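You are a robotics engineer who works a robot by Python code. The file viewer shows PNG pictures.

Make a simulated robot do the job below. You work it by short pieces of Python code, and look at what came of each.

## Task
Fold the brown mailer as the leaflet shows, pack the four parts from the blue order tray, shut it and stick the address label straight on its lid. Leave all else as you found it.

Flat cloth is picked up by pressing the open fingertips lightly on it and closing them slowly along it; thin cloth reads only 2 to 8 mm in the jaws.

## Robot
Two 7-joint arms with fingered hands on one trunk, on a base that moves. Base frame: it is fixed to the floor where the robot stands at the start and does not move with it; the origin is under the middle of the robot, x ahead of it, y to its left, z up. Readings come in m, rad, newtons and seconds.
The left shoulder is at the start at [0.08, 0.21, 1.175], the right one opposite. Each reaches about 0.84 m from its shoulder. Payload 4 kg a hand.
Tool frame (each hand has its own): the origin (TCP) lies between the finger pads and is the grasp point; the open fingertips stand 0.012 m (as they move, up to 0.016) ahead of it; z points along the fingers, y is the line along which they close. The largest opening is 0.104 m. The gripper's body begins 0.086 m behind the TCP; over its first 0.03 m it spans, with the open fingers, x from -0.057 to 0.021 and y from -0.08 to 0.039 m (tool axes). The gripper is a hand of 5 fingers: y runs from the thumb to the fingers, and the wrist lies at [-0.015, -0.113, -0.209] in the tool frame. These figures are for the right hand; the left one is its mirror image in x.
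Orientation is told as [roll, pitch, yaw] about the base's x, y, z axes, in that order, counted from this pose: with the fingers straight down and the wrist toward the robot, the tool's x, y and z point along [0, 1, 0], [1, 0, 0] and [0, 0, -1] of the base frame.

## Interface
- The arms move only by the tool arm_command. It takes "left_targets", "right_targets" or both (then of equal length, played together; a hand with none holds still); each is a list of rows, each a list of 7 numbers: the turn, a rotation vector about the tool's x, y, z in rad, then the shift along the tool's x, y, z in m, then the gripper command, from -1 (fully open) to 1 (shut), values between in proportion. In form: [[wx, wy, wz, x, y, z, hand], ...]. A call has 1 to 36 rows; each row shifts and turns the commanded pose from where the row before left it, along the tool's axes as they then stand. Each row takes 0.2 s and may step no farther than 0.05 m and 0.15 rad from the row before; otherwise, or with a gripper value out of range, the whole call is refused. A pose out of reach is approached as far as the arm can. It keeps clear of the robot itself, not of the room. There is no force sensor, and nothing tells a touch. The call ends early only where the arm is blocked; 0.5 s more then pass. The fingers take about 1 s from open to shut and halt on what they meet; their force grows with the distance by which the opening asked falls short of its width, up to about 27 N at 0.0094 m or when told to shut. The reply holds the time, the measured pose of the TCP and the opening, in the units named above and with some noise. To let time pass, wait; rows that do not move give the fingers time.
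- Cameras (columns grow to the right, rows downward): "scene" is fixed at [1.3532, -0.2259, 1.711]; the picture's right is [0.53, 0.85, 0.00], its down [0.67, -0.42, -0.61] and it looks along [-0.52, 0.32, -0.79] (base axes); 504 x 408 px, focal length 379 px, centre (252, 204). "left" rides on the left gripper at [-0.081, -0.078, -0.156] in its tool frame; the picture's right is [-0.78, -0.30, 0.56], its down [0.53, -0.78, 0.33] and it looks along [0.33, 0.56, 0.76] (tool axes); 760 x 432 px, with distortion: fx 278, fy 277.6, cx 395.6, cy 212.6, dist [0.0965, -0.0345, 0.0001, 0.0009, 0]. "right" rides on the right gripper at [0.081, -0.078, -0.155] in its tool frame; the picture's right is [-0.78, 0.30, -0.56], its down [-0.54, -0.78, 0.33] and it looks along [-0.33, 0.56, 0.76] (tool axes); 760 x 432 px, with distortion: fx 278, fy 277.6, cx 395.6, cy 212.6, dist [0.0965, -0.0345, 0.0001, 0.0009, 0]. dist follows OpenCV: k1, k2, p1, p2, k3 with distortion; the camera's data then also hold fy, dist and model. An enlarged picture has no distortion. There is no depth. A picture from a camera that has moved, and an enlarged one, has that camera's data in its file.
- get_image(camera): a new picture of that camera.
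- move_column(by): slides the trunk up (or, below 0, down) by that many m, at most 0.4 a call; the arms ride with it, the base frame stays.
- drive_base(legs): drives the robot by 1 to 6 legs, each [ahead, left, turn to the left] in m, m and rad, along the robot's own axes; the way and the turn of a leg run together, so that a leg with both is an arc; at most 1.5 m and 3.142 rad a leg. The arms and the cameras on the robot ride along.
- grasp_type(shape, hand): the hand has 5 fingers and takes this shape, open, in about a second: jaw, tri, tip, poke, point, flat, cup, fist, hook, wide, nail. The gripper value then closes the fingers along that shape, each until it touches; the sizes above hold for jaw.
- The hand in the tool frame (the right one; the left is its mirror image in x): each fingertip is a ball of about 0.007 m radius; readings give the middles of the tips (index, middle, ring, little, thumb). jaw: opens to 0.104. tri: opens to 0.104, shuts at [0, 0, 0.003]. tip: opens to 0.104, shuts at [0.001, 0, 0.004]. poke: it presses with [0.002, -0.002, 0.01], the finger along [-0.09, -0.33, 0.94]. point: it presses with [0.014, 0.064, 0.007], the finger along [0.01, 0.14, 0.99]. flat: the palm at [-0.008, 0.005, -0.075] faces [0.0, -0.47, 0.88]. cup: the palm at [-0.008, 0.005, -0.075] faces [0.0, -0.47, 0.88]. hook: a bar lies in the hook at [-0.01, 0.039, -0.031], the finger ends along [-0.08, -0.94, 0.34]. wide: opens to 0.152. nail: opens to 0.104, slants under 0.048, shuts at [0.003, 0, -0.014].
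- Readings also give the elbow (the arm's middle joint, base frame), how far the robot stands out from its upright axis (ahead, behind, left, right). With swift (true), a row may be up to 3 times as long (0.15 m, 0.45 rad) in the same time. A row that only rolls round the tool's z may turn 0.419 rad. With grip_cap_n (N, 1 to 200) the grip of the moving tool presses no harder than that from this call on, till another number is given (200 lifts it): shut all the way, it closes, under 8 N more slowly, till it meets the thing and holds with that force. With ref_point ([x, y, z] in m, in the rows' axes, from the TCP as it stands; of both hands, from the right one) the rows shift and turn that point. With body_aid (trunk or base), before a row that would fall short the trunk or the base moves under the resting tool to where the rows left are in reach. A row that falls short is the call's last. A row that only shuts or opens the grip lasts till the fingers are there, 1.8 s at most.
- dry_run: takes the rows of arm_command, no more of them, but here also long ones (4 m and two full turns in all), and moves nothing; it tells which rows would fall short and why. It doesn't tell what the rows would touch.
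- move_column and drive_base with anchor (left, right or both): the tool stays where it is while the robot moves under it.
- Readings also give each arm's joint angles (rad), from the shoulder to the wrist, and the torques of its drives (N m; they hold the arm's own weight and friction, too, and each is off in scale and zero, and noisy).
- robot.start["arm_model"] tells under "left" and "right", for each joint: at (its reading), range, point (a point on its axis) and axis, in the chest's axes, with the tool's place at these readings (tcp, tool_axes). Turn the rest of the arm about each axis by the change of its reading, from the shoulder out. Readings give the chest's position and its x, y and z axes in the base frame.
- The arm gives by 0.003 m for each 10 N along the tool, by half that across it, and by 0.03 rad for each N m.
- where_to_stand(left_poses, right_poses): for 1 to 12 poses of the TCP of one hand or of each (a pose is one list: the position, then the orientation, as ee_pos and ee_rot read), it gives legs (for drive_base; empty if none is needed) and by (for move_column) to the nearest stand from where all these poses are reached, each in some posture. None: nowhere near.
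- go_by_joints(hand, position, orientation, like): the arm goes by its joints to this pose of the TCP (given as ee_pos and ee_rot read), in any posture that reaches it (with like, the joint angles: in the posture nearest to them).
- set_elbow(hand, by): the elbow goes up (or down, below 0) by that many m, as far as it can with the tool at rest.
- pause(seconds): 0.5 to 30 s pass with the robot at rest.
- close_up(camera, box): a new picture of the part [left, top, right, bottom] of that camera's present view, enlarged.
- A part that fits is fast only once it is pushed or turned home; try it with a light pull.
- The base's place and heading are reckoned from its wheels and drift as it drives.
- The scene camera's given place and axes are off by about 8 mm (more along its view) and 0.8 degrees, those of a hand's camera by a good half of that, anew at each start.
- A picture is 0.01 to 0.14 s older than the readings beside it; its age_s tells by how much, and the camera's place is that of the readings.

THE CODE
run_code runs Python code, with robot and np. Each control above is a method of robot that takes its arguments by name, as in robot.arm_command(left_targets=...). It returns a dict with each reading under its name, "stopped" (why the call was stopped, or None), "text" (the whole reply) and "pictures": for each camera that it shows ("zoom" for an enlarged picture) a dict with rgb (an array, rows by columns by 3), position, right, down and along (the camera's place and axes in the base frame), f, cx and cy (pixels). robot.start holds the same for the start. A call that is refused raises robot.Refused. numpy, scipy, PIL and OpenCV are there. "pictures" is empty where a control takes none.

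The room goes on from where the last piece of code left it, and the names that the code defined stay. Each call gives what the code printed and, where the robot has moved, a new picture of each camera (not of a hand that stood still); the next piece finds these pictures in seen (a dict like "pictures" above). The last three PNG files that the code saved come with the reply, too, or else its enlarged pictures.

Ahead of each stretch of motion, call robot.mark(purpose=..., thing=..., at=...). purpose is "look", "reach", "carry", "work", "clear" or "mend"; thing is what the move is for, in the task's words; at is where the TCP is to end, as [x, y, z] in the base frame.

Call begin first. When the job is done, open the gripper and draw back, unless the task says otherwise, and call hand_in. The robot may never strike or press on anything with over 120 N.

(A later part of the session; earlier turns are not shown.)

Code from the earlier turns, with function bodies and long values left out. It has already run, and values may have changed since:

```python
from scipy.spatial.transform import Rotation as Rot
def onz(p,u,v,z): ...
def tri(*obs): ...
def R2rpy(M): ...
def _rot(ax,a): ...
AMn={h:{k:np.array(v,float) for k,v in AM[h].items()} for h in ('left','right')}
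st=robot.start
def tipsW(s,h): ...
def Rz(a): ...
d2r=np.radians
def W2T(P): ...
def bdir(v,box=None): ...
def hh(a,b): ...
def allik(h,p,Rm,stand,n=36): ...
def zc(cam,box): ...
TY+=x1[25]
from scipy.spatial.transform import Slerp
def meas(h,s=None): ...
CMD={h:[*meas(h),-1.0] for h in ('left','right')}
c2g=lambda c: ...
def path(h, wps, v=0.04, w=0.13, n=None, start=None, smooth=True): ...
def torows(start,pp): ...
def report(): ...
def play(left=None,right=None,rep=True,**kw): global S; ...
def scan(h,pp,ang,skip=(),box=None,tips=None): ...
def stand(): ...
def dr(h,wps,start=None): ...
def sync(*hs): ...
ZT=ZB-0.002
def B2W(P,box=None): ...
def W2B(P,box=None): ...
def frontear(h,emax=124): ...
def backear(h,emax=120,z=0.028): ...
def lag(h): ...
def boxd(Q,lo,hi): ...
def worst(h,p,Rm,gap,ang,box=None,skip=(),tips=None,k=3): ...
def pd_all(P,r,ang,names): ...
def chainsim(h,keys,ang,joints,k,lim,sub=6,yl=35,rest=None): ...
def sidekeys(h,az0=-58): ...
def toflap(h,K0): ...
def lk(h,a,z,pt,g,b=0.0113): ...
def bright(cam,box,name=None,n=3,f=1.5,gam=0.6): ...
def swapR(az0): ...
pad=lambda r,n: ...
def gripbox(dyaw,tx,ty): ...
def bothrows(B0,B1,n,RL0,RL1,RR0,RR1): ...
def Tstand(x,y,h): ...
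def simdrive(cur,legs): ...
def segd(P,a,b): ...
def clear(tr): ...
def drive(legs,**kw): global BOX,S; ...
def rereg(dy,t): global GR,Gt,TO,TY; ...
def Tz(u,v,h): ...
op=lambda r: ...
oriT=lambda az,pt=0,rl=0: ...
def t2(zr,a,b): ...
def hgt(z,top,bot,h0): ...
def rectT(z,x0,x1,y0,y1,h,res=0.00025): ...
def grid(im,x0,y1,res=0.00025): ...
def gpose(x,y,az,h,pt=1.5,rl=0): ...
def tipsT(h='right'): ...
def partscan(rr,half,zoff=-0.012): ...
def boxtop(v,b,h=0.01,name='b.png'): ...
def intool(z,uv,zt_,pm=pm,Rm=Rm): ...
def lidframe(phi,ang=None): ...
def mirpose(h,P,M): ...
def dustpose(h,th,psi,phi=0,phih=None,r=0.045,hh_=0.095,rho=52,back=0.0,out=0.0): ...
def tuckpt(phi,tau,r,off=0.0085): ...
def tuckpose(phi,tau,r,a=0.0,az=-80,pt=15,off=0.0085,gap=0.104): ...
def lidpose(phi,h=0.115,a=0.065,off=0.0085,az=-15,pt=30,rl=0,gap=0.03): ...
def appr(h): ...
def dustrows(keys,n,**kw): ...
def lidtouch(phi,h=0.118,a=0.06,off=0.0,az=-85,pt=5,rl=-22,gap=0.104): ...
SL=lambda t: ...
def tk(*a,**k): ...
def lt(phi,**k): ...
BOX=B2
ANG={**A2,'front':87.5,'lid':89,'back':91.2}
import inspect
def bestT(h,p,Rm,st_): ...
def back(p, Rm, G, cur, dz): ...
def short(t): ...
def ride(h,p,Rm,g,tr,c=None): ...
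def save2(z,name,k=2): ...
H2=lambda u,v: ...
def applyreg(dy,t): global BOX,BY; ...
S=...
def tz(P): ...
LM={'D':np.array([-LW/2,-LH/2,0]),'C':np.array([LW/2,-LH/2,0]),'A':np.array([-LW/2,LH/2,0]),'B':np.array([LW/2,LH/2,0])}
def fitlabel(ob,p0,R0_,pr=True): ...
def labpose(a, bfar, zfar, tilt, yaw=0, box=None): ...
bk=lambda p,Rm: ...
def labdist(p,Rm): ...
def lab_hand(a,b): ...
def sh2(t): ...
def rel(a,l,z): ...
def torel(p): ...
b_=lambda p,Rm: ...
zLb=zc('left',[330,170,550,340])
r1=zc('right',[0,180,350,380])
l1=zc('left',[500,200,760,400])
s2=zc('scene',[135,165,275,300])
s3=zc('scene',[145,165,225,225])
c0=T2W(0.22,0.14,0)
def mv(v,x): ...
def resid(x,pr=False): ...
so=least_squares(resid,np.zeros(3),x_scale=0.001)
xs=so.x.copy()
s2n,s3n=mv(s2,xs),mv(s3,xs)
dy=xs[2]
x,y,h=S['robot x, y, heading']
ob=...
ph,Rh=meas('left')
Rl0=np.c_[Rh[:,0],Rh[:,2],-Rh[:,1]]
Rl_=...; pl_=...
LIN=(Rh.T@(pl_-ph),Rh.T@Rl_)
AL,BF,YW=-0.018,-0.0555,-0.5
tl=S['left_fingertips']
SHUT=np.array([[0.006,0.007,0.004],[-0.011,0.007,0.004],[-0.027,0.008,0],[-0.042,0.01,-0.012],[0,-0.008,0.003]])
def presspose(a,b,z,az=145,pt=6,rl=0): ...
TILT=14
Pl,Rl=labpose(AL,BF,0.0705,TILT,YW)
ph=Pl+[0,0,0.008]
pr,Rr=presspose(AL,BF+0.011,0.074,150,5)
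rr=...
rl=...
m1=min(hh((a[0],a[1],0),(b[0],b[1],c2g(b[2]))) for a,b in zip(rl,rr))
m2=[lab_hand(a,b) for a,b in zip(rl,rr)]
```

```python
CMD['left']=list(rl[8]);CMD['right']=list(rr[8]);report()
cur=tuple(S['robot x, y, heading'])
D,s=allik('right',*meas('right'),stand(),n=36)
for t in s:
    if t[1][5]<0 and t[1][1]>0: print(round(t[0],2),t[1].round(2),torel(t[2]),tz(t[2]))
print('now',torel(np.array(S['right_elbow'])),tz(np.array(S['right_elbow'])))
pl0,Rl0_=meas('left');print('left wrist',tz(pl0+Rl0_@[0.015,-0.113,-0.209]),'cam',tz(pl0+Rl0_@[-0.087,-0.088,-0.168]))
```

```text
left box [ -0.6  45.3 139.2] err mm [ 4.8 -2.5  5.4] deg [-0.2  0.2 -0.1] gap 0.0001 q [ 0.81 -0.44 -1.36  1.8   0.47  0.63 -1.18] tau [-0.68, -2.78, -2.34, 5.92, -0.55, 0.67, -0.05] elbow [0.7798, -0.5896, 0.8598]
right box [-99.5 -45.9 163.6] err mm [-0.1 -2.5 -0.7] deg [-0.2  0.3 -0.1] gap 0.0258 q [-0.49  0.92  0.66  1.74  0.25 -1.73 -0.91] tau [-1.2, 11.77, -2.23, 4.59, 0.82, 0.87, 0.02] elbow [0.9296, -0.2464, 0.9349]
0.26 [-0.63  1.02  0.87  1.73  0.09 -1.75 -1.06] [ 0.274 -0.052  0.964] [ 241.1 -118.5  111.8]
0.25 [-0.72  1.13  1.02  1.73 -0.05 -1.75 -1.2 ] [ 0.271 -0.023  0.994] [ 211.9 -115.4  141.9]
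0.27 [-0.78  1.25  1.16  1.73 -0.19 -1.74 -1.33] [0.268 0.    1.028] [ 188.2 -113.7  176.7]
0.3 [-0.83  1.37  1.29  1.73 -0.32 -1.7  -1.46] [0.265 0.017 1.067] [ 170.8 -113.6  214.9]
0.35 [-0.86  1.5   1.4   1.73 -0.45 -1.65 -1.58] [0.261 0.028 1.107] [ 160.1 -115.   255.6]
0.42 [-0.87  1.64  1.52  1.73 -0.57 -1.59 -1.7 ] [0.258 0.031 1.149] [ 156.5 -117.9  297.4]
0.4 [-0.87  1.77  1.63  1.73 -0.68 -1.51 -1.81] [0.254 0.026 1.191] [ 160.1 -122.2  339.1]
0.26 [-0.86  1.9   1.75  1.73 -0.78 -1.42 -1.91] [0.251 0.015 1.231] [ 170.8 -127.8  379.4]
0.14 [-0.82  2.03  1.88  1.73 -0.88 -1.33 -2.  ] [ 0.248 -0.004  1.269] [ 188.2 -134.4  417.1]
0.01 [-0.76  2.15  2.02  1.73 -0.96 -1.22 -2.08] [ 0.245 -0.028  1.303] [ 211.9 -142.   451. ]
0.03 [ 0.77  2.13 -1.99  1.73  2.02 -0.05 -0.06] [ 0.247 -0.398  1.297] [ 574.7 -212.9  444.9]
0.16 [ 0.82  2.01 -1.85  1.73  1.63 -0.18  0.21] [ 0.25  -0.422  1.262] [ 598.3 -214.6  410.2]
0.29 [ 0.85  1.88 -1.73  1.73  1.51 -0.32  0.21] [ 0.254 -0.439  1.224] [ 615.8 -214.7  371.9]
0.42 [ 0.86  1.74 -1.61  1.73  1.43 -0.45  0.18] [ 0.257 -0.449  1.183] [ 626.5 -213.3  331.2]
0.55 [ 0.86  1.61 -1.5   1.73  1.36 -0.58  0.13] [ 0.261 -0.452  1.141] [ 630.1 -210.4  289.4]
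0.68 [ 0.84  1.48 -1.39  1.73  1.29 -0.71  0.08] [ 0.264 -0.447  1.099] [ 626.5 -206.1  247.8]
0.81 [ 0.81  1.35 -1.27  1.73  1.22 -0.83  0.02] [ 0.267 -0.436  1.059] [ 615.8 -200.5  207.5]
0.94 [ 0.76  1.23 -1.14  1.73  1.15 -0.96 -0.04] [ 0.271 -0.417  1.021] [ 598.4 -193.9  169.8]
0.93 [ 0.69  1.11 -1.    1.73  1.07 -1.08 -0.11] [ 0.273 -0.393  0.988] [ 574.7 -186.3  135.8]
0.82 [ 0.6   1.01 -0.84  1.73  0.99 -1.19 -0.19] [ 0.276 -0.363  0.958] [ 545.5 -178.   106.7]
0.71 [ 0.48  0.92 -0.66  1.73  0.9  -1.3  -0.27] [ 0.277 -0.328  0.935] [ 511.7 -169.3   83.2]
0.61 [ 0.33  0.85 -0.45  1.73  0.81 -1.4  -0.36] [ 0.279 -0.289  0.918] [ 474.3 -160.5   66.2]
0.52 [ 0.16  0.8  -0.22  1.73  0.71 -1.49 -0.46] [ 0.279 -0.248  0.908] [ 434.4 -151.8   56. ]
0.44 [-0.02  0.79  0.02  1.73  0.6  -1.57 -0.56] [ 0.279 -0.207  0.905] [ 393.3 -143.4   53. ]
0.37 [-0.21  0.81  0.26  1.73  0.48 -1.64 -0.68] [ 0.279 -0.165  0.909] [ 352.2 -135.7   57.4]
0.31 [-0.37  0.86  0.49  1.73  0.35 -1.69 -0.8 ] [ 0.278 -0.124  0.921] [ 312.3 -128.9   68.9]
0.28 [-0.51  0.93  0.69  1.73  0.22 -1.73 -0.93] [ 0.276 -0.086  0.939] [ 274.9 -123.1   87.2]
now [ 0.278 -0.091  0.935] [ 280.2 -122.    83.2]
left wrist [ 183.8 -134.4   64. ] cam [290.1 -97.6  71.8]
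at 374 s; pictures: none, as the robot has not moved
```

```python
x,y,hd_,zc_=stand();o=np.array([x,y,zc_])+Rz(hd_)@[0.0035,0,0]
def fkW(h,q):
    m=AMn[h];Rm=np.eye(3);t=np.zeros(3);pts=[]
    for i in range(7):
        pts.append(Rm@m['point'][i]+t)
        Ri=_rot(m['axis'][i],q[i]-m['at'][i]);ti=m['point'][i]-Ri@m['point'][i];t=Rm@ti+t;Rm=Rm@Ri
    return Rz(hd_)@(Rm@m['tcp']+t)+o,Rz(hd_)@Rm@m['tool_axes'].T,np.array(pts)@Rz(hd_).T+o
q0=np.array(S['right_joint angles']);print(W2B(fkW('right',q0)[0]))
pt_=B2W([-0.075,-0.048,0.155]);Rt_=oriT(146,9,0)
D,s=allik('right',pt_,Rt_,stand(),n=36);s=[t for t in s if t[1][5]<0 and t[1][1]>0 and 0<t[1][0] and t[1][1]<1.5]
for t in s:
    q1=t[1];P=np.array([W2B(fkW('right',q0+(q1-q0)*u)[0]) for u in np.linspace(0,1,11)])*1000
    print(round(t[0],2),q1.round(2),tz(t[2]),'min z',P[:,2].min().round(),'a',P[:,0].min().round(),P[:,0].max().round(),'b',P[:,1].min().round(),P[:,1].max().round())
```

```text
[-0.1014 -0.044   0.1652]
0.67 [ 0.56  1.5  -1.23  1.28  1.78 -1.17 -0.52] [ 578.9 -136.6  250.2] min z 155.0 a -101.0 20.0 b -65.0 -44.0
0.73 [ 0.52  1.4  -1.08  1.28  1.64 -1.27 -0.51] [ 566.2 -130.   219.4] min z 155.0 a -101.0 -1.0 b -65.0 -44.0
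0.63 [ 0.46  1.32 -0.93  1.28  1.5  -1.38 -0.51] [ 548.3 -122.9  191.4] min z 155.0 a -101.0 -18.0 b -65.0 -44.0
0.53 [ 0.39  1.24 -0.77  1.28  1.36 -1.48 -0.52] [ 525.8 -115.6  167.1] min z 155.0 a -101.0 -33.0 b -65.0 -44.0
0.43 [ 0.31  1.17 -0.6   1.28  1.22 -1.58 -0.55] [ 499.3 -108.3  147.1] min z 155.0 a -101.0 -44.0 b -63.0 -44.0
0.33 [ 0.21  1.12 -0.41  1.28  1.08 -1.68 -0.59] [ 469.6 -101.3  132.2] min z 155.0 a -101.0 -53.0 b -61.0 -44.0
0.24 [ 0.1   1.09 -0.22  1.28  0.93 -1.76 -0.65] [437.7 -94.7 122.7] min z 155.0 a -101.0 -60.0 b -58.0 -44.0
at 374 s; pictures: none, as the robot has not moved
```

```python
robot.mark(purpose='mend',thing='address label',at=[float(v) for v in CMD['right'][0]])
S=robot.set_elbow(hand='right',by=-0.035);print(S['stopped'],[l for l in S['text'].split('\n') if l.split(':')[0] not in st]);report();print(tz(np.array(S['right_elbow'])))
```

```text
None []
left box [ -0.3  45.1 138.9] err mm [ 5.1 -2.7  5.1] deg [-0.2  0.1 -0.3] gap 0.0001 q [ 0.81 -0.43 -1.36  1.8   0.47  0.63 -1.18] tau [-0.48, -2.52, -2.25, 6.13, -0.58, 0.88, -0.01] elbow [0.7798, -0.5896, 0.8598]
right box [-100.   -45.9  163.7] err mm [-0.7 -2.5 -0.6] deg [-0.2  0.1 -0.4] gap 0.0257 q [-0.28  0.82  0.37  1.74  0.43 -1.67 -0.73] tau [-1.18, 12.0, -0.99, 4.57, 0.57, 0.98, -0.07] elbow [0.9792, -0.2381, 0.9129]
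[ 328.9 -134.4   61.2]
at 376 s; pictures: scene
```

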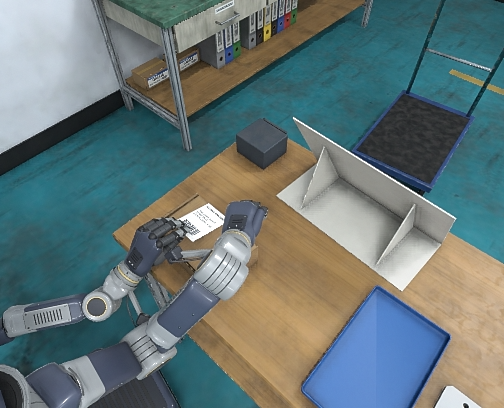

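```python
q0=np.array(S['right_joint angles']);sync('left');Lp=(*CMD['left'][:2],1)
pt_=B2W([-0.085,-0.048,0.155]);Rt_=oriT(146,9,0)
D,s=allik('right',pt_,Rt_,stand(),n=36);s=[t for t in s if t[1][5]<0 and t[1][1]>0 and 0.3<t[1][0] and t[1][1]<1.45]
for t in s:
    q1=t[1];F=[fkW('right',q0+(q1-q0)*u) for u in np.linspace(0,1,11)];P=np.array([W2B(f[0]) for f in F])*1000
    print(round(t[0],2),q1.round(2),tz(t[2]),'min z',P[:,2].min().round(),'a max',P[:,0].max().round(),'hh',min(hh((Lp[0],Lp[1],0),(f[0],f[1],0.026)) for f in F),'label',min(lab_hand(Lp,(f[0],f[1],0.5)) for f in F),min(worst('right',f[0],f[1],0.026,ANG)[0] for f in F))
```

```text
0.72 [ 0.54  1.4  -1.08  1.27  1.65 -1.28 -0.53] [ 570.  -133.9  219.2] min z 155.0 a max -15.0 hh (np.float64(88.4), 'idxtip', 'idxtip') label 40 (69.6, 'inM', 'thtip')
0.62 [ 0.48  1.32 -0.93  1.27  1.51 -1.39 -0.53] [ 552.2 -126.4  191.3] min z 155.0 a max -30.0 hh (np.float64(91.1), 'idxtip', 'idxtip') label 40 (69.6, 'inM', 'thtip')
0.52 [ 0.41  1.24 -0.76  1.27  1.37 -1.49 -0.54] [ 529.8 -118.7  167.1] min z 155.0 a max -43.0 hh (np.float64(92.9), 'idxtip', 'idxtip') label 40 (69.6, 'inM', 'thtip')
0.42 [ 0.32  1.17 -0.59  1.27  1.23 -1.59 -0.57] [ 503.5 -110.9  147.3] min z 155.0 a max -54.0 hh (np.float64(94.1), 'idxtip', 'idxtip') label 40 (69.6, 'inM', 'thtip')
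at 376 s; pictures: none, as the robot has not moved
```

```python
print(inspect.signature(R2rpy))
q1=s[1][1]
robot.mark(purpose='reach',thing='address label',at=[float(v) for v in pt_])
S=robot.go_by_joints(hand='right',position=[float(v) for v in pt_],orientation=[float(v) for v in R2rpy(Rt_)],like=[float(v) for v in q1])
print(S['stopped'],[l for l in S['text'].split('\n') if l.split(':')[0] not in st]);CMD['right'][0],CMD['right'][1]=pt_,Rt_;report();print(tz(np.array(S['right_elbow'])))
zL=zc('left',[330,170,550,340]);zR=zc('right',[30,100,400,400]);zS=zc('scene',[135,165,275,300])
save2(zL,'a.png');save2(zR,'b.png');save2(zS,'c.png')
```

```text
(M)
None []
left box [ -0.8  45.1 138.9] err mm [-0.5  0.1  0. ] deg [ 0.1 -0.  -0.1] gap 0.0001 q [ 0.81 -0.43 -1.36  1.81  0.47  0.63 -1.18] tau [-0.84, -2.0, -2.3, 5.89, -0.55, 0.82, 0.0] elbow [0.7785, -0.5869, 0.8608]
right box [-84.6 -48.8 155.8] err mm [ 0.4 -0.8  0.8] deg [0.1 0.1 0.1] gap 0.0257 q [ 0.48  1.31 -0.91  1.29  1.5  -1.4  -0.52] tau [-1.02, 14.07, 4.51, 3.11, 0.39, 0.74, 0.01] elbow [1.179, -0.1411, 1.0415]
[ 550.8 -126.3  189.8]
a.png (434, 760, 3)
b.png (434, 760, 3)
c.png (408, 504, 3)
at 379 s; pictures: scene, right, a.png, b.png, c.png
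```

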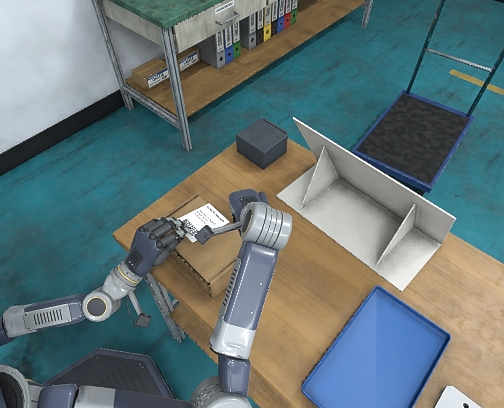

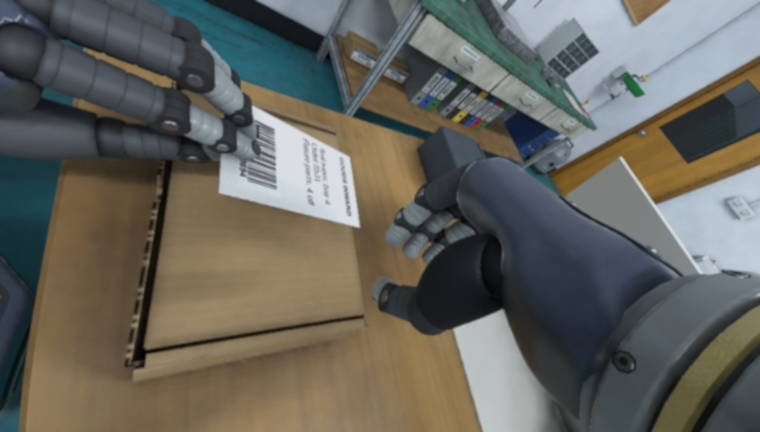

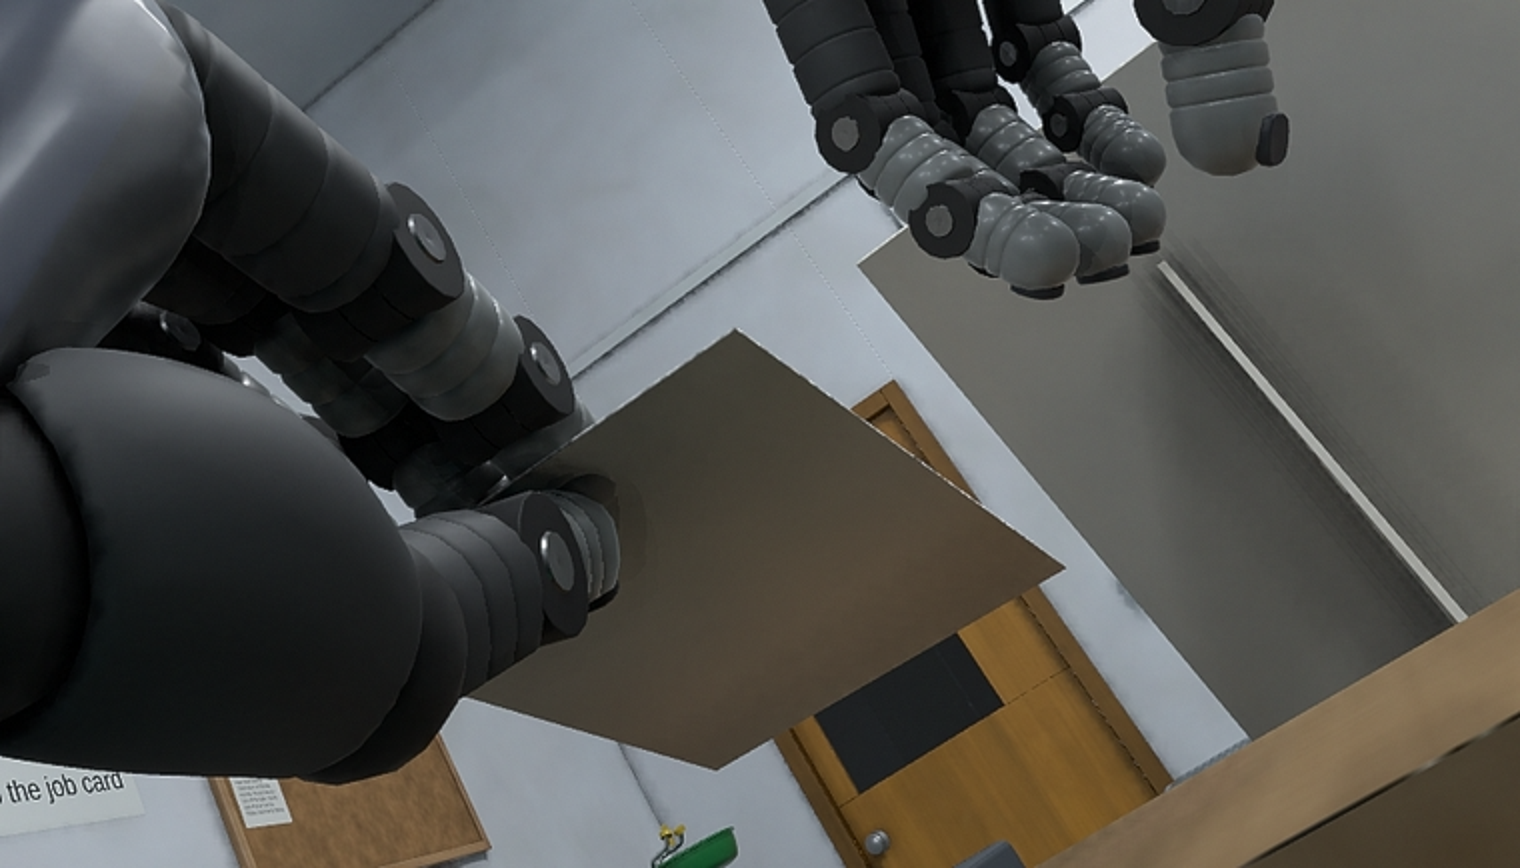

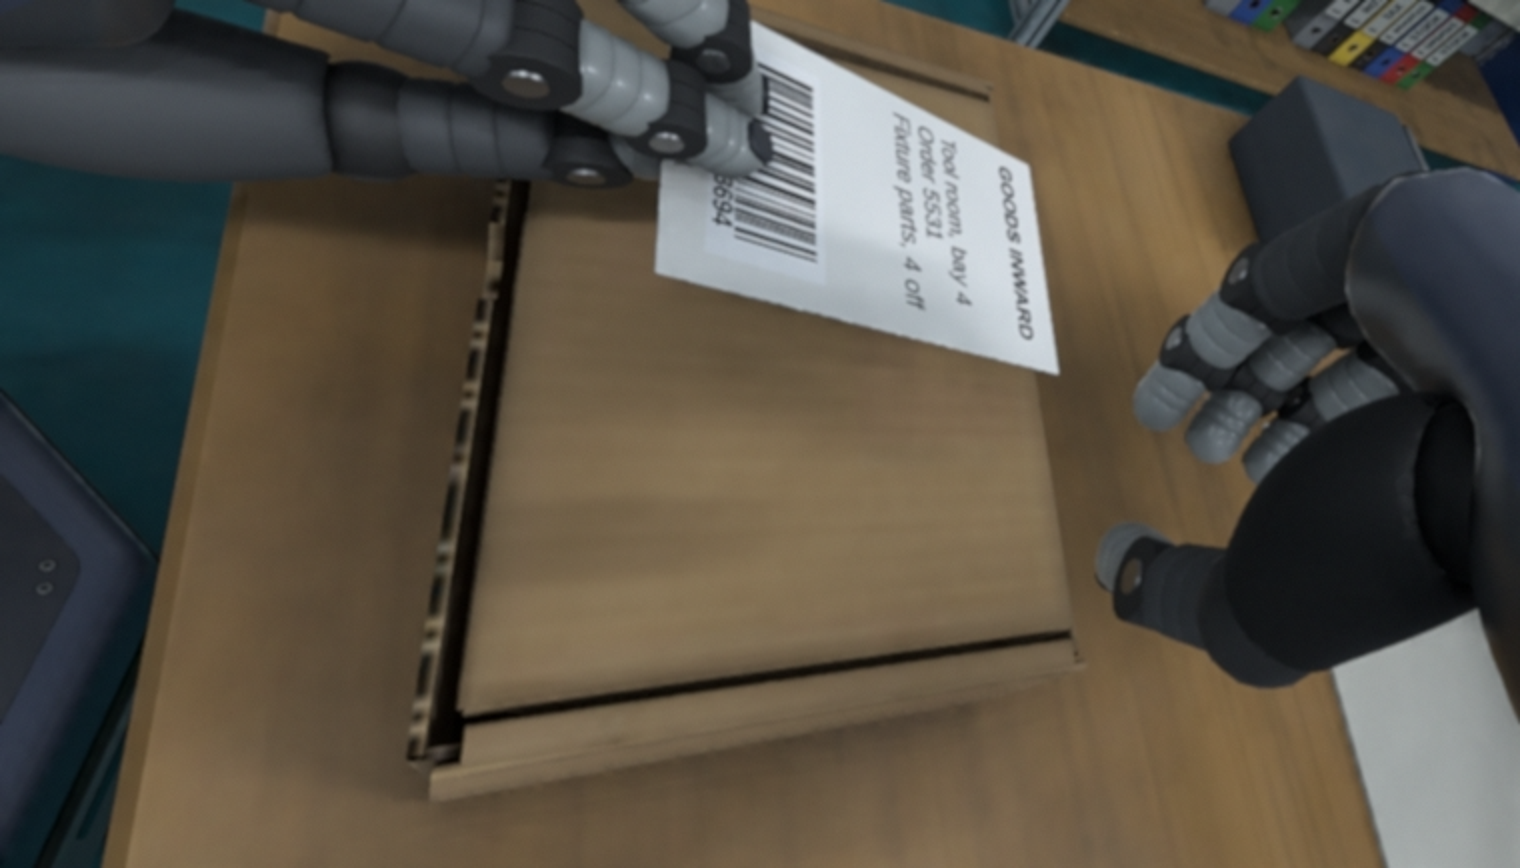

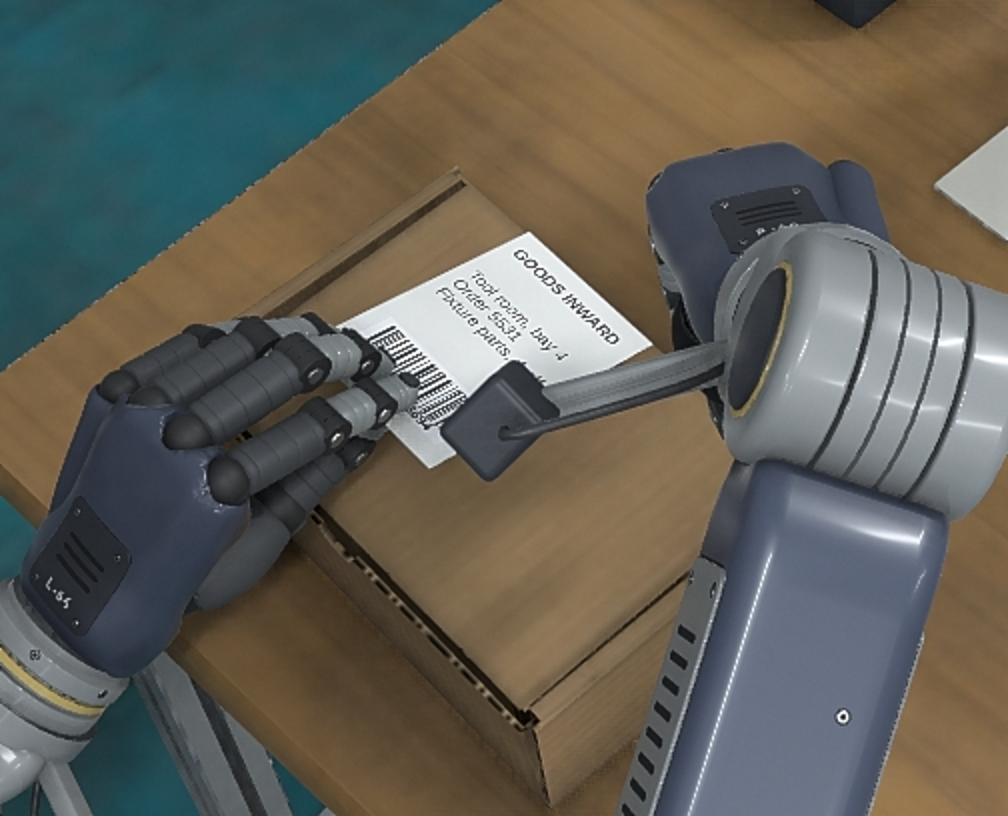

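```python
def measlabel(ob):
    global LIN
    ph,Rh=meas('left');Rl0=np.c_[Rh[:,0],Rh[:,2],-Rh[:,1]]
    pl_,Rl_=fitlabel(ob,ph+Rh@LIN[0],Rh@LIN[1]);LIN=(Rh.T@(pl_-ph),Rh.T@Rl_)
    print('in hand',(LIN[0]*1000).round(1),np.degrees(Rot.from_matrix(Rh.T@Rl_@Rl0.T@Rh).as_rotvec()).round(1))
    for n in LM: print(n,(W2B(pl_+Rl_@LM[n])*1000).round(1))
    xb=Rz(BOX['yaw']).T@Rl_[:,0];print('yaw of far edge',np.degrees(np.arctan2(xb[1],xb[0])).round(2),'slope',np.degrees(np.arcsin(-Rl_[2,1])).round(1),'roll',np.degrees(np.arcsin(Rl_[2,0])).round(1))
measlabel([('D',zL,H2(736,327)),('A',zL,H2(1066,568)),('B',zL,H2(717,770)),('D',zR,H2(655,273)),('A',zR,H2(1059,374)),('B',zR,H2(1029,164)),('D',zS,H2(429,468)),('A',zS,H2(653,347)),('B',zS,H2(529,232))])
for n,o in {'BR':[(zR,*H2(1071,630)),(s2n,*H2(798,478)),(r1,*H2(513,390)),(l1,*H2(1083,450))],'FR':[(zR,*H2(458,712)),(zS,*H2(523,709))],'BL':[(zR,*H2(990,101)),(zS,*H2(462,183))]}.items():
    X,e=tri(*o);print(n,(W2B(X)*1000).round(1),e)
print(S['left_fingertips'])
boxtop(zR,BOX,0.0705,'a.png')
```

```text
res mm [0.3 0.2 0.4 1.2 1.8 1.8 1.3 2.2 1.6]
in hand [ 2.3 -5.6 48. ] [ 6.8 -0.4 -2.8]
D [-36.1  53.8 139.8]
C [ 39.8  53.  143.6]
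A [-35.8 -55.8 108.6]
B [ 40.1 -56.7 112.4]
yaw of far edge -0.67 slope 15.9 roll 2.9
BR [-105.   -69.4   71.3] [0.0024, 0.0006, 0.001, 0.0008]
FR [-99.3  73.1  59.6] [0.0011, 0.0011]
BL [100.  -67.4  80.8] [0.0008, 0.0008]
[[-0.0048, 0.0032, 0.0044], [0.0103, 0.0038, 0.0047], [0.027, 0.0031, -0.0005], [0.0432, 0.0021, -0.0117], [0.0011, -0.0047, 0.0029]]
at 379 s; pictures: a.png
```

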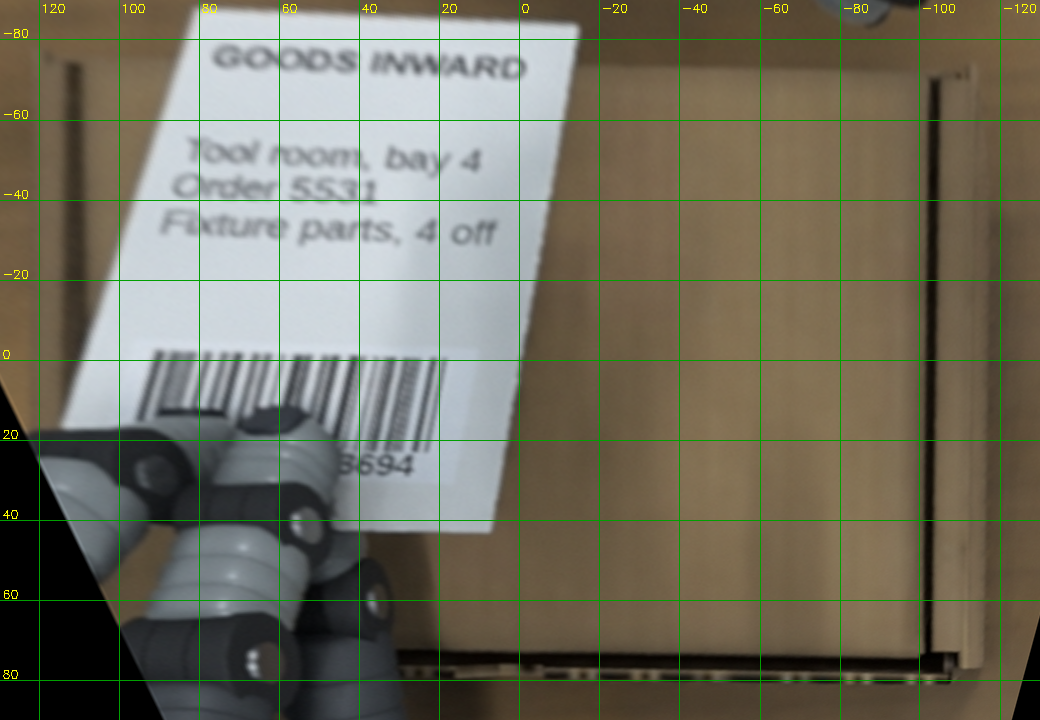

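```python
def dr2(rl,rr):
    t=robot.dry_run(left_targets=torows(CMD['left'],rl),right_targets=torows(CMD['right'],rr))['text'];return t.startswith('every'),t[:260].split('\n')[0]
TILT=15;YW=-0.7;Pl,Rl=labpose(AL,BF,0.0725,TILT,YW);print(worst('left',Pl,Rl,0.0,ANG,tips=S['left_fingertips']))
pr,Rr=presspose(AL,BF+0.011,0.0743,148,5)
rl=path('left',[(Pl+[0,0,0.014],Rl,1,0.012),(Pl,Rl,1,0.005)]);n=len(rl)
rr=path('right',[(pr+Rz(TY)@[0.015,0,0.04],Rr,1,0.02),(pr+[0,0,0.012],Rr,1,0.012)],n=n)
ok,t=dr2(rl,rr);print(n,t);m2=[lab_hand(a,b) for a,b in zip(rl,rr)];print(m2,min(hh((a[0],a[1],0),(b[0],b[1],c2g(b[2]))) for a,b in zip(rl,rr)))
if ok and min(m2)>6:
    robot.mark(purpose='carry',thing='address label',at=[float(v) for v in Pl])
    play(left=rl,right=rr)
    zL=zc('left',[330,170,550,340]);zR=zc('right',[150,150,480,400]);zS=zc('scene',[135,165,275,300])
    save2(zL,'a.png');save2(zR,'b.png');save2(zS,'c.png')
```

```text
[(5.9, 'front', 'th'), (6.2, 'lid', 'th'), (6.2, 'tuck', 'th')]
6 every row is in reach
[35, 29, 26, 22, 18, 12] (np.float64(64.6), 'idxtip', 'th')
["left joints allow a turn about the tool's z of: [3.665, -2.967]", "right joints allow a turn about the tool's z of: [2.967, -1.222]"]
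left box [-17.4  47.7 100.3] err mm [2.1 1.3 0.8] deg [ 0.1 -0.2  0.4] gap 0.0001 q [ 0.86 -0.39 -1.44  1.62  0.46  0.82 -1.08] tau [-1.01, -2.63, -1.76, 5.85, -0.56, 0.83, -0.05] elbow [0.7702, -0.5776, 0.8552]
right box [-19.  -47.8  97.6] err mm [ 0.2 -0.6  0.6] deg [-0.2  0.   0.2] gap 0.0001 q [ 0.35  1.25 -1.02  1.26  1.4  -1.31 -0.47] tau [-1.08, 14.21, 4.69, 3.5, 0.39, 0.68, -0.05] elbow [1.139, -0.1365, 1.0254]
a.png (434, 760, 3)
b.png (434, 760, 3)
c.png (408, 504, 3)
at 381 s; pictures: scene, right, left, a.png, b.png, c.png
```

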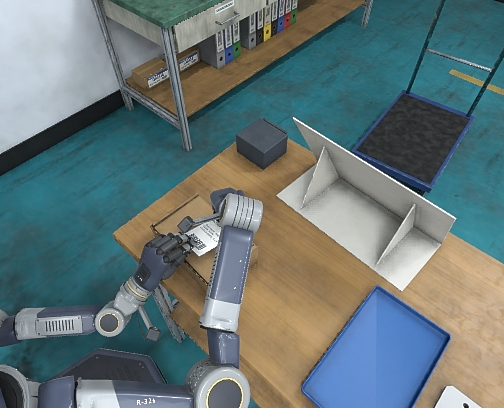

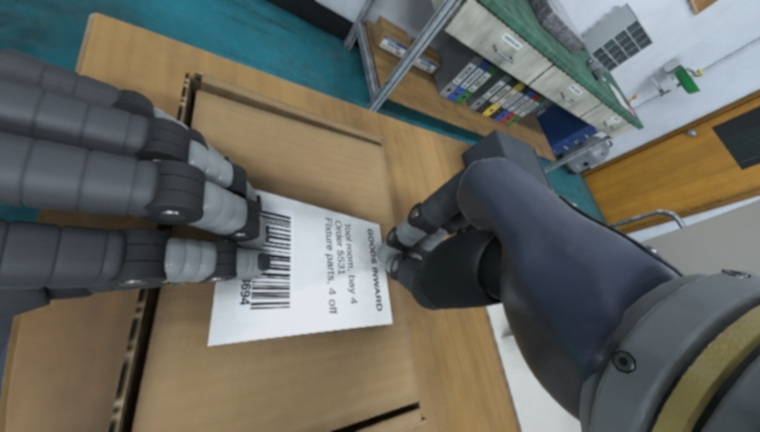

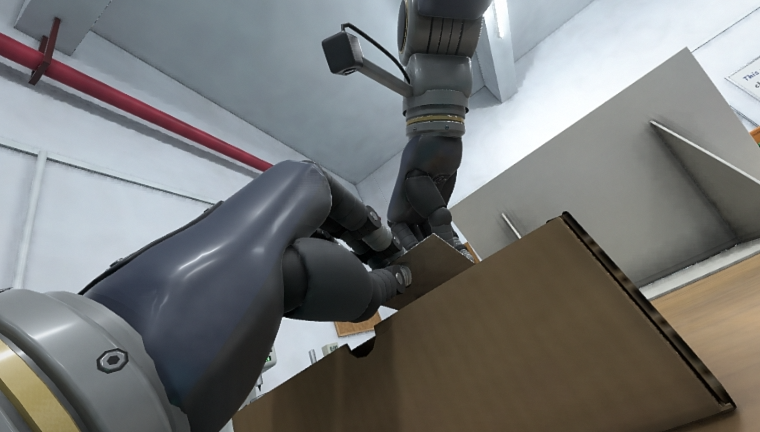

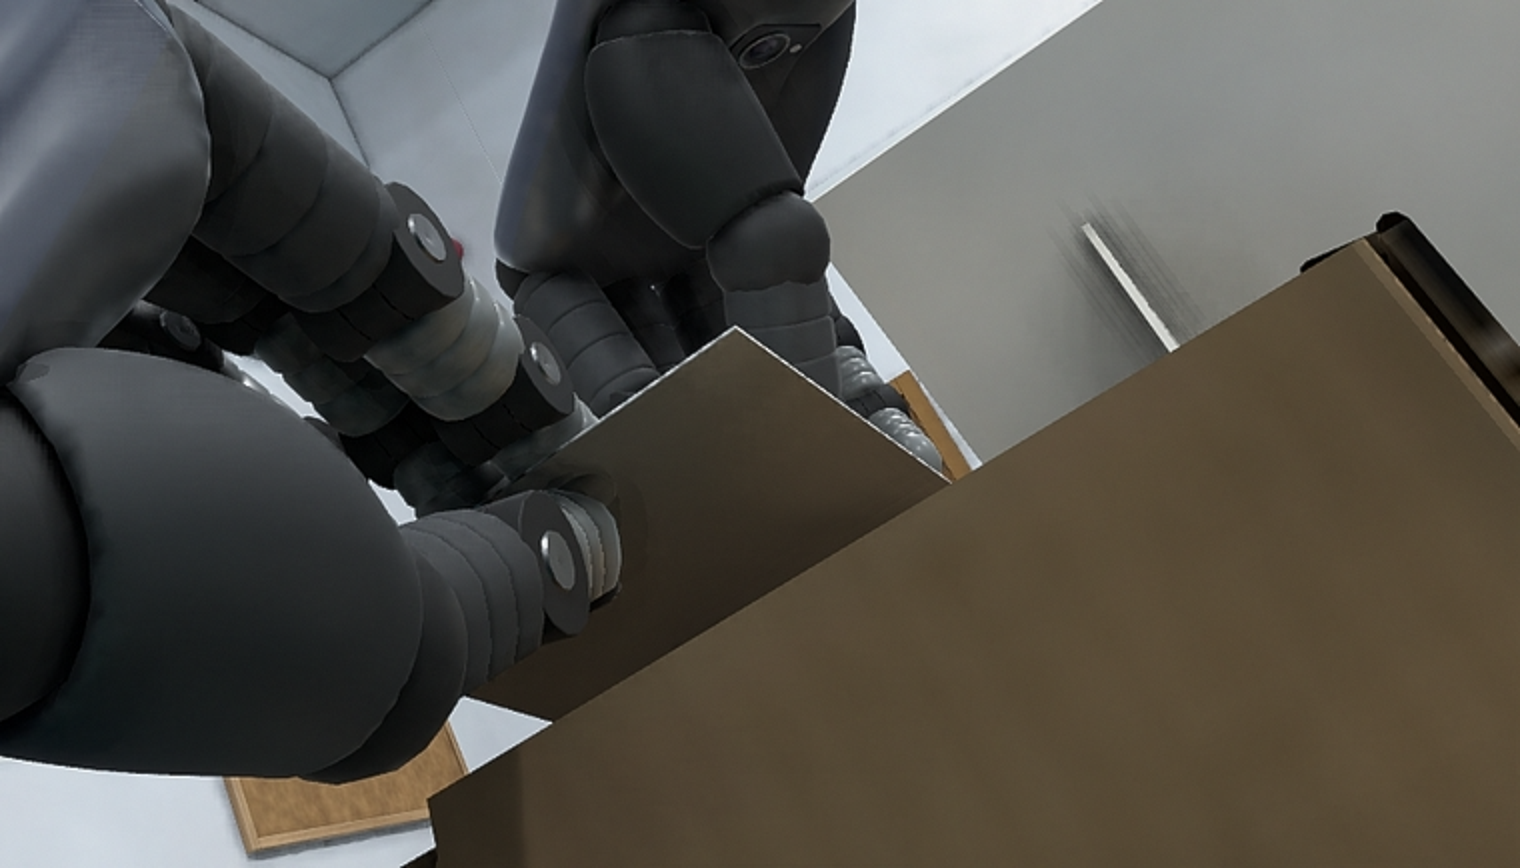

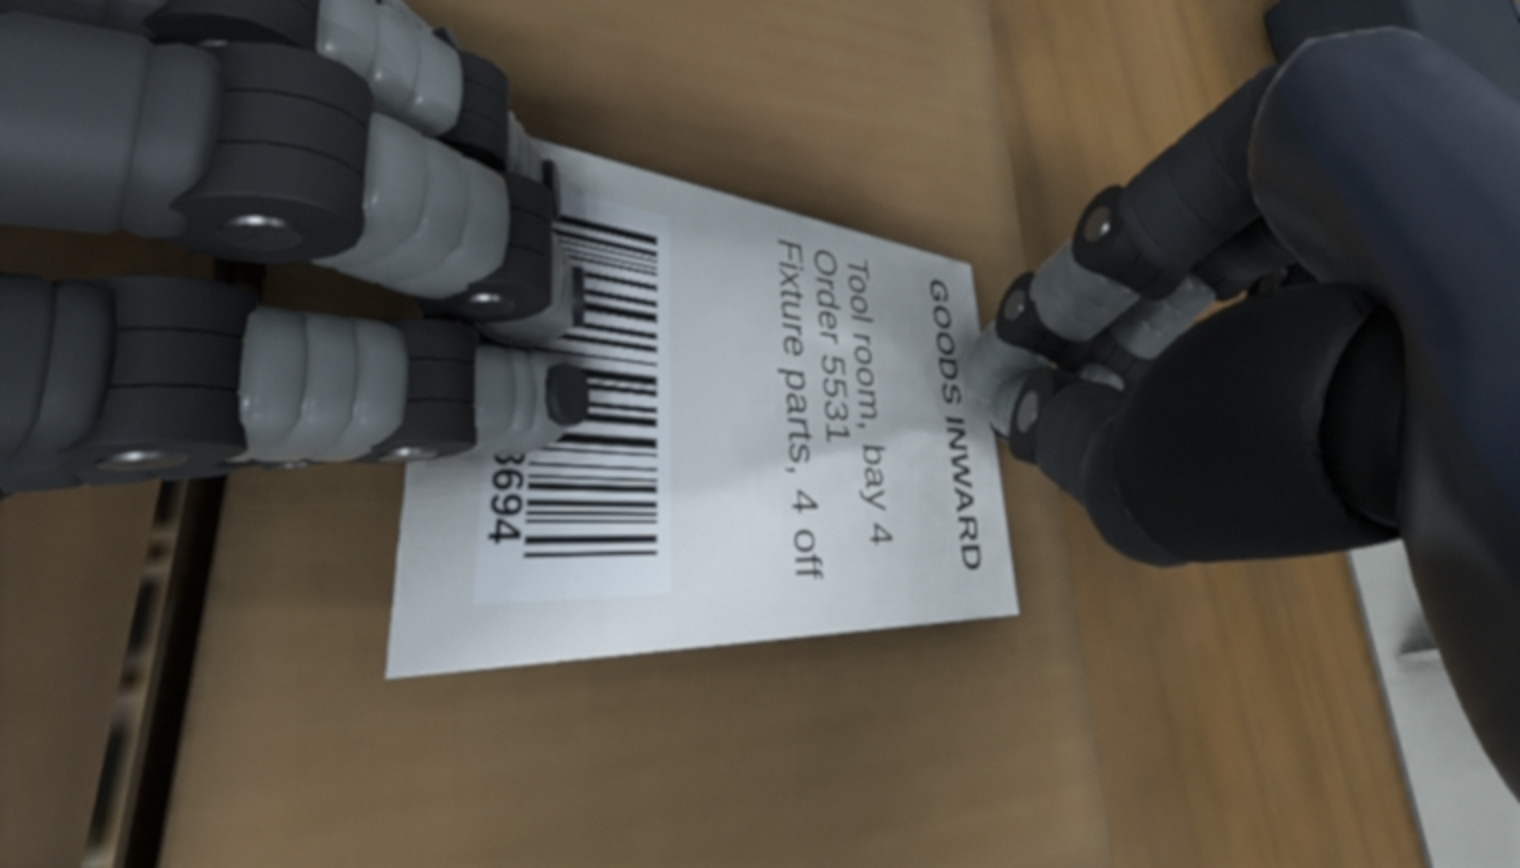

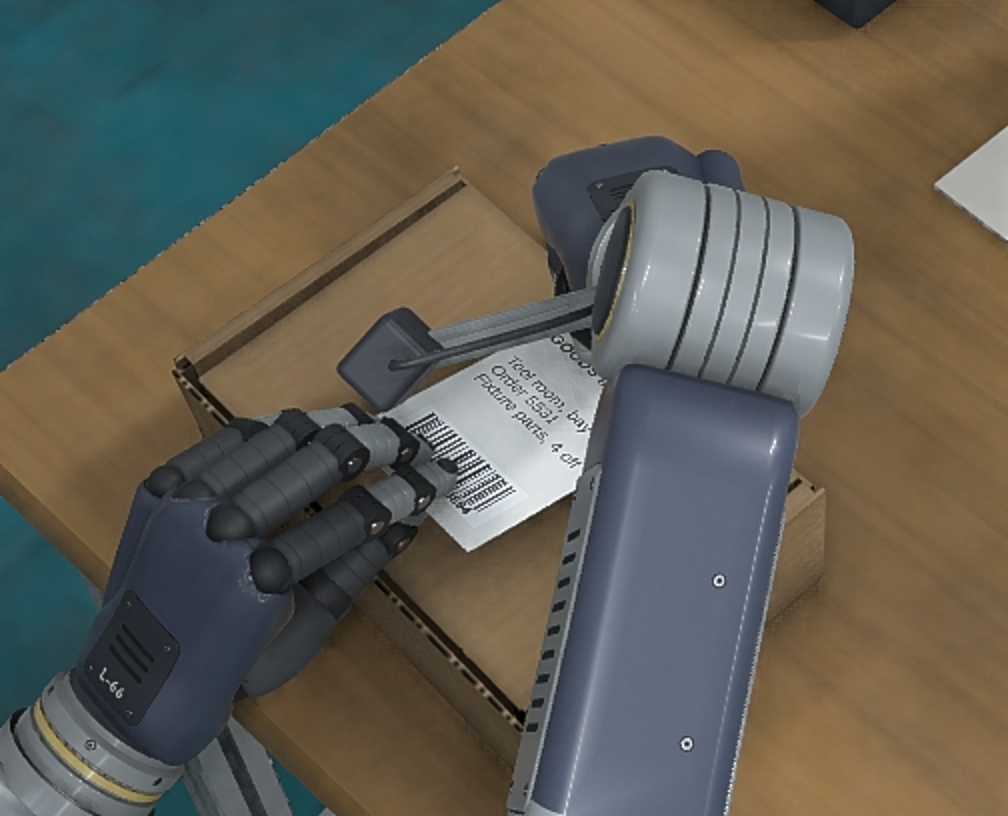

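```python
measlabel([('D',zL,H2(737,326)),('D',zR,H2(386,679)),('A',zR,H2(1019,614)),('B',zR,H2(971,264)),('D',zS,H2(467,551))])
zR2=zc('right',[100,50,480,432]);boxtop(zR2,BOX,0.0715,'a.png')
print(S['right_fingertips'],(W2B(tipsW(S,'right'))*1000).round(1))
```

```text
res mm [0.7 1.3 0.3 0.2 1. ]
in hand [ 1.4 -5.6 48.4] [ 6.9 -0.2 -2.5]
D [-53.8  55.6 102.7]
C [ 22.2  55.4 102.9]
A [-54.  -54.4  72.9]
B [ 22.  -54.6  73.1]
yaw of far edge -0.15 slope 15.1 roll 0.1
[[0.0072, 0.0039, 0.0042], [-0.0096, 0.0017, 0.0028], [-0.0275, 0.0037, 0.0004], [-0.0434, 0.0064, -0.0125], [0.0002, 0.0002, 0.0009]] [[-11.9 -43.5  93.8]
 [-21.9 -57.2  94.9]
 [-28.8 -73.8  97.4]
 [-35.  -88.6 110.4]
 [-18.7 -47.8  96.7]]
at 381 s; pictures: a.png
```

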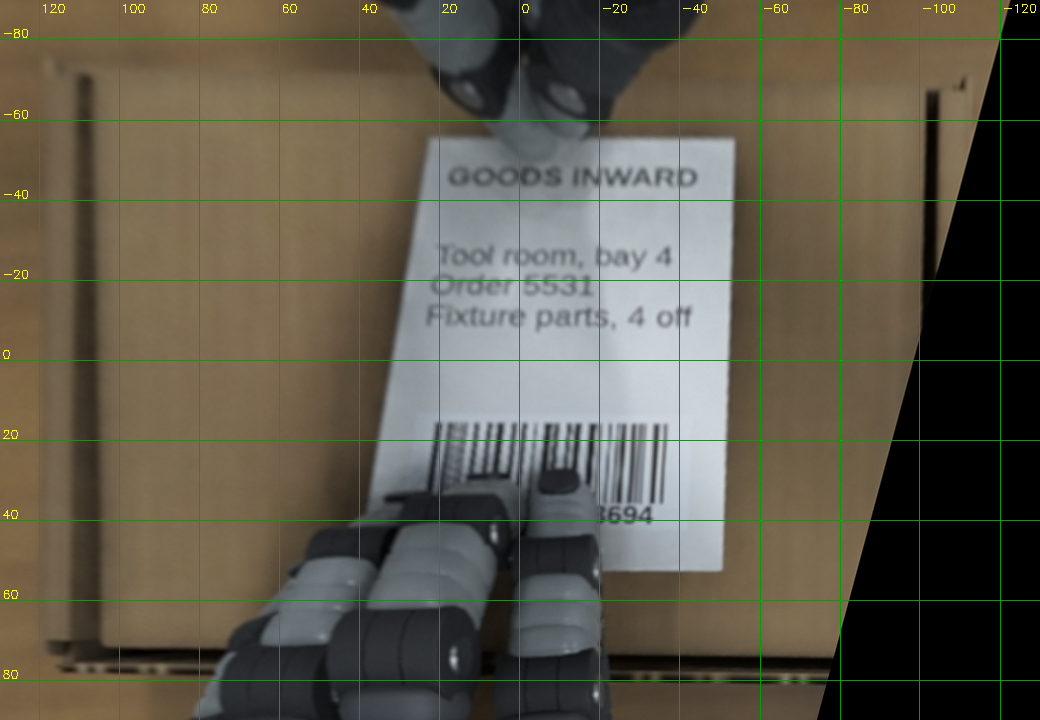

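```python
Rb=Rz(BOX['yaw']);piv=B2W([-0.016,-0.0545,0.073]);Rd=Rz(d2r(-0.7))
Pl2=Rd@(CMD['left'][0]-piv)+piv+[0,0,-0.002];Rl2=Rd@CMD['left'][1]
p0=CMD['right'][0];pr2=p0+Rb@[-0.003,0.0025,-0.0127]
rl=[(Rd@(CMD['left'][0]-piv)+piv,Rl2,1),(Pl2,Rl2,1),(Pl2,Rl2,1),(Pl2,Rl2,1)]
rr=[(p0+Rb@[-0.002,0.0018,-0.004],Rr,1),(p0+Rb@[-0.003,0.0025,-0.008],Rr,1),(p0+Rb@[-0.003,0.0025,-0.011],Rr,1),(pr2,Rr,1)]
ok,t=dr2(rl,rr);print(t)
if ok:
    robot.mark(purpose='work',thing='address label',at=[float(v) for v in pr2])
    play(left=rl,right=rr)
    zL=zc('left',[330,170,550,340]);zR=zc('right',[150,150,480,400]);zR2=zc('right',[100,50,480,432])
    save2(zL,'a.png');save2(zR,'b.png');boxtop(zR2,BOX,0.0715,'c.png');print(S['right_fingertips'],(W2B(tipsW(S,'right'))*1000).round(1))
```

```text
every row is in reach
["left joints allow a turn about the tool's z of: [4.712, -2.793]", "right joints allow a turn about the tool's z of: [3.142, -1.396]"]
left box [-15.9  48.5  98. ] err mm [2.4 2.1 0.5] deg [ 0.  -0.1  0.3] gap 0.0001 q [ 0.83 -0.38 -1.42  1.63  0.46  0.81 -1.07] tau [-0.26, -2.0, -2.56, 6.42, -0.7, 1.0, 0.08] elbow [0.7653, -0.578, 0.8507]
right box [-20.3 -45.8  87.1] err mm [ 1.9 -1.1  2.8] deg [-0.2  0.1  0.3] gap 0.0001 q [ 0.36  1.23 -1.03  1.28  1.39 -1.3  -0.48] tau [-1.05, 11.54, 3.06, 2.75, -0.03, 0.34, -0.14] elbow [1.1434, -0.1395, 1.017]
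a.png (434, 760, 3)
b.png (434, 760, 3)
[[0.0072, 0.0039, 0.0042], [-0.0096, 0.0017, 0.0028], [-0.0275, 0.0037, 0.0004], [-0.0434, 0.0064, -0.0125], [0.0002, 0.0002, 0.0009]] [[-13.2 -41.5  83.3]
 [-23.1 -55.2  84.4]
 [-30.  -71.8  86.9]
 [-36.2 -86.6  99.9]
 [-20.  -45.8  86.2]]
at 382 s; pictures: scene, right, a.png, b.png, c.png
```

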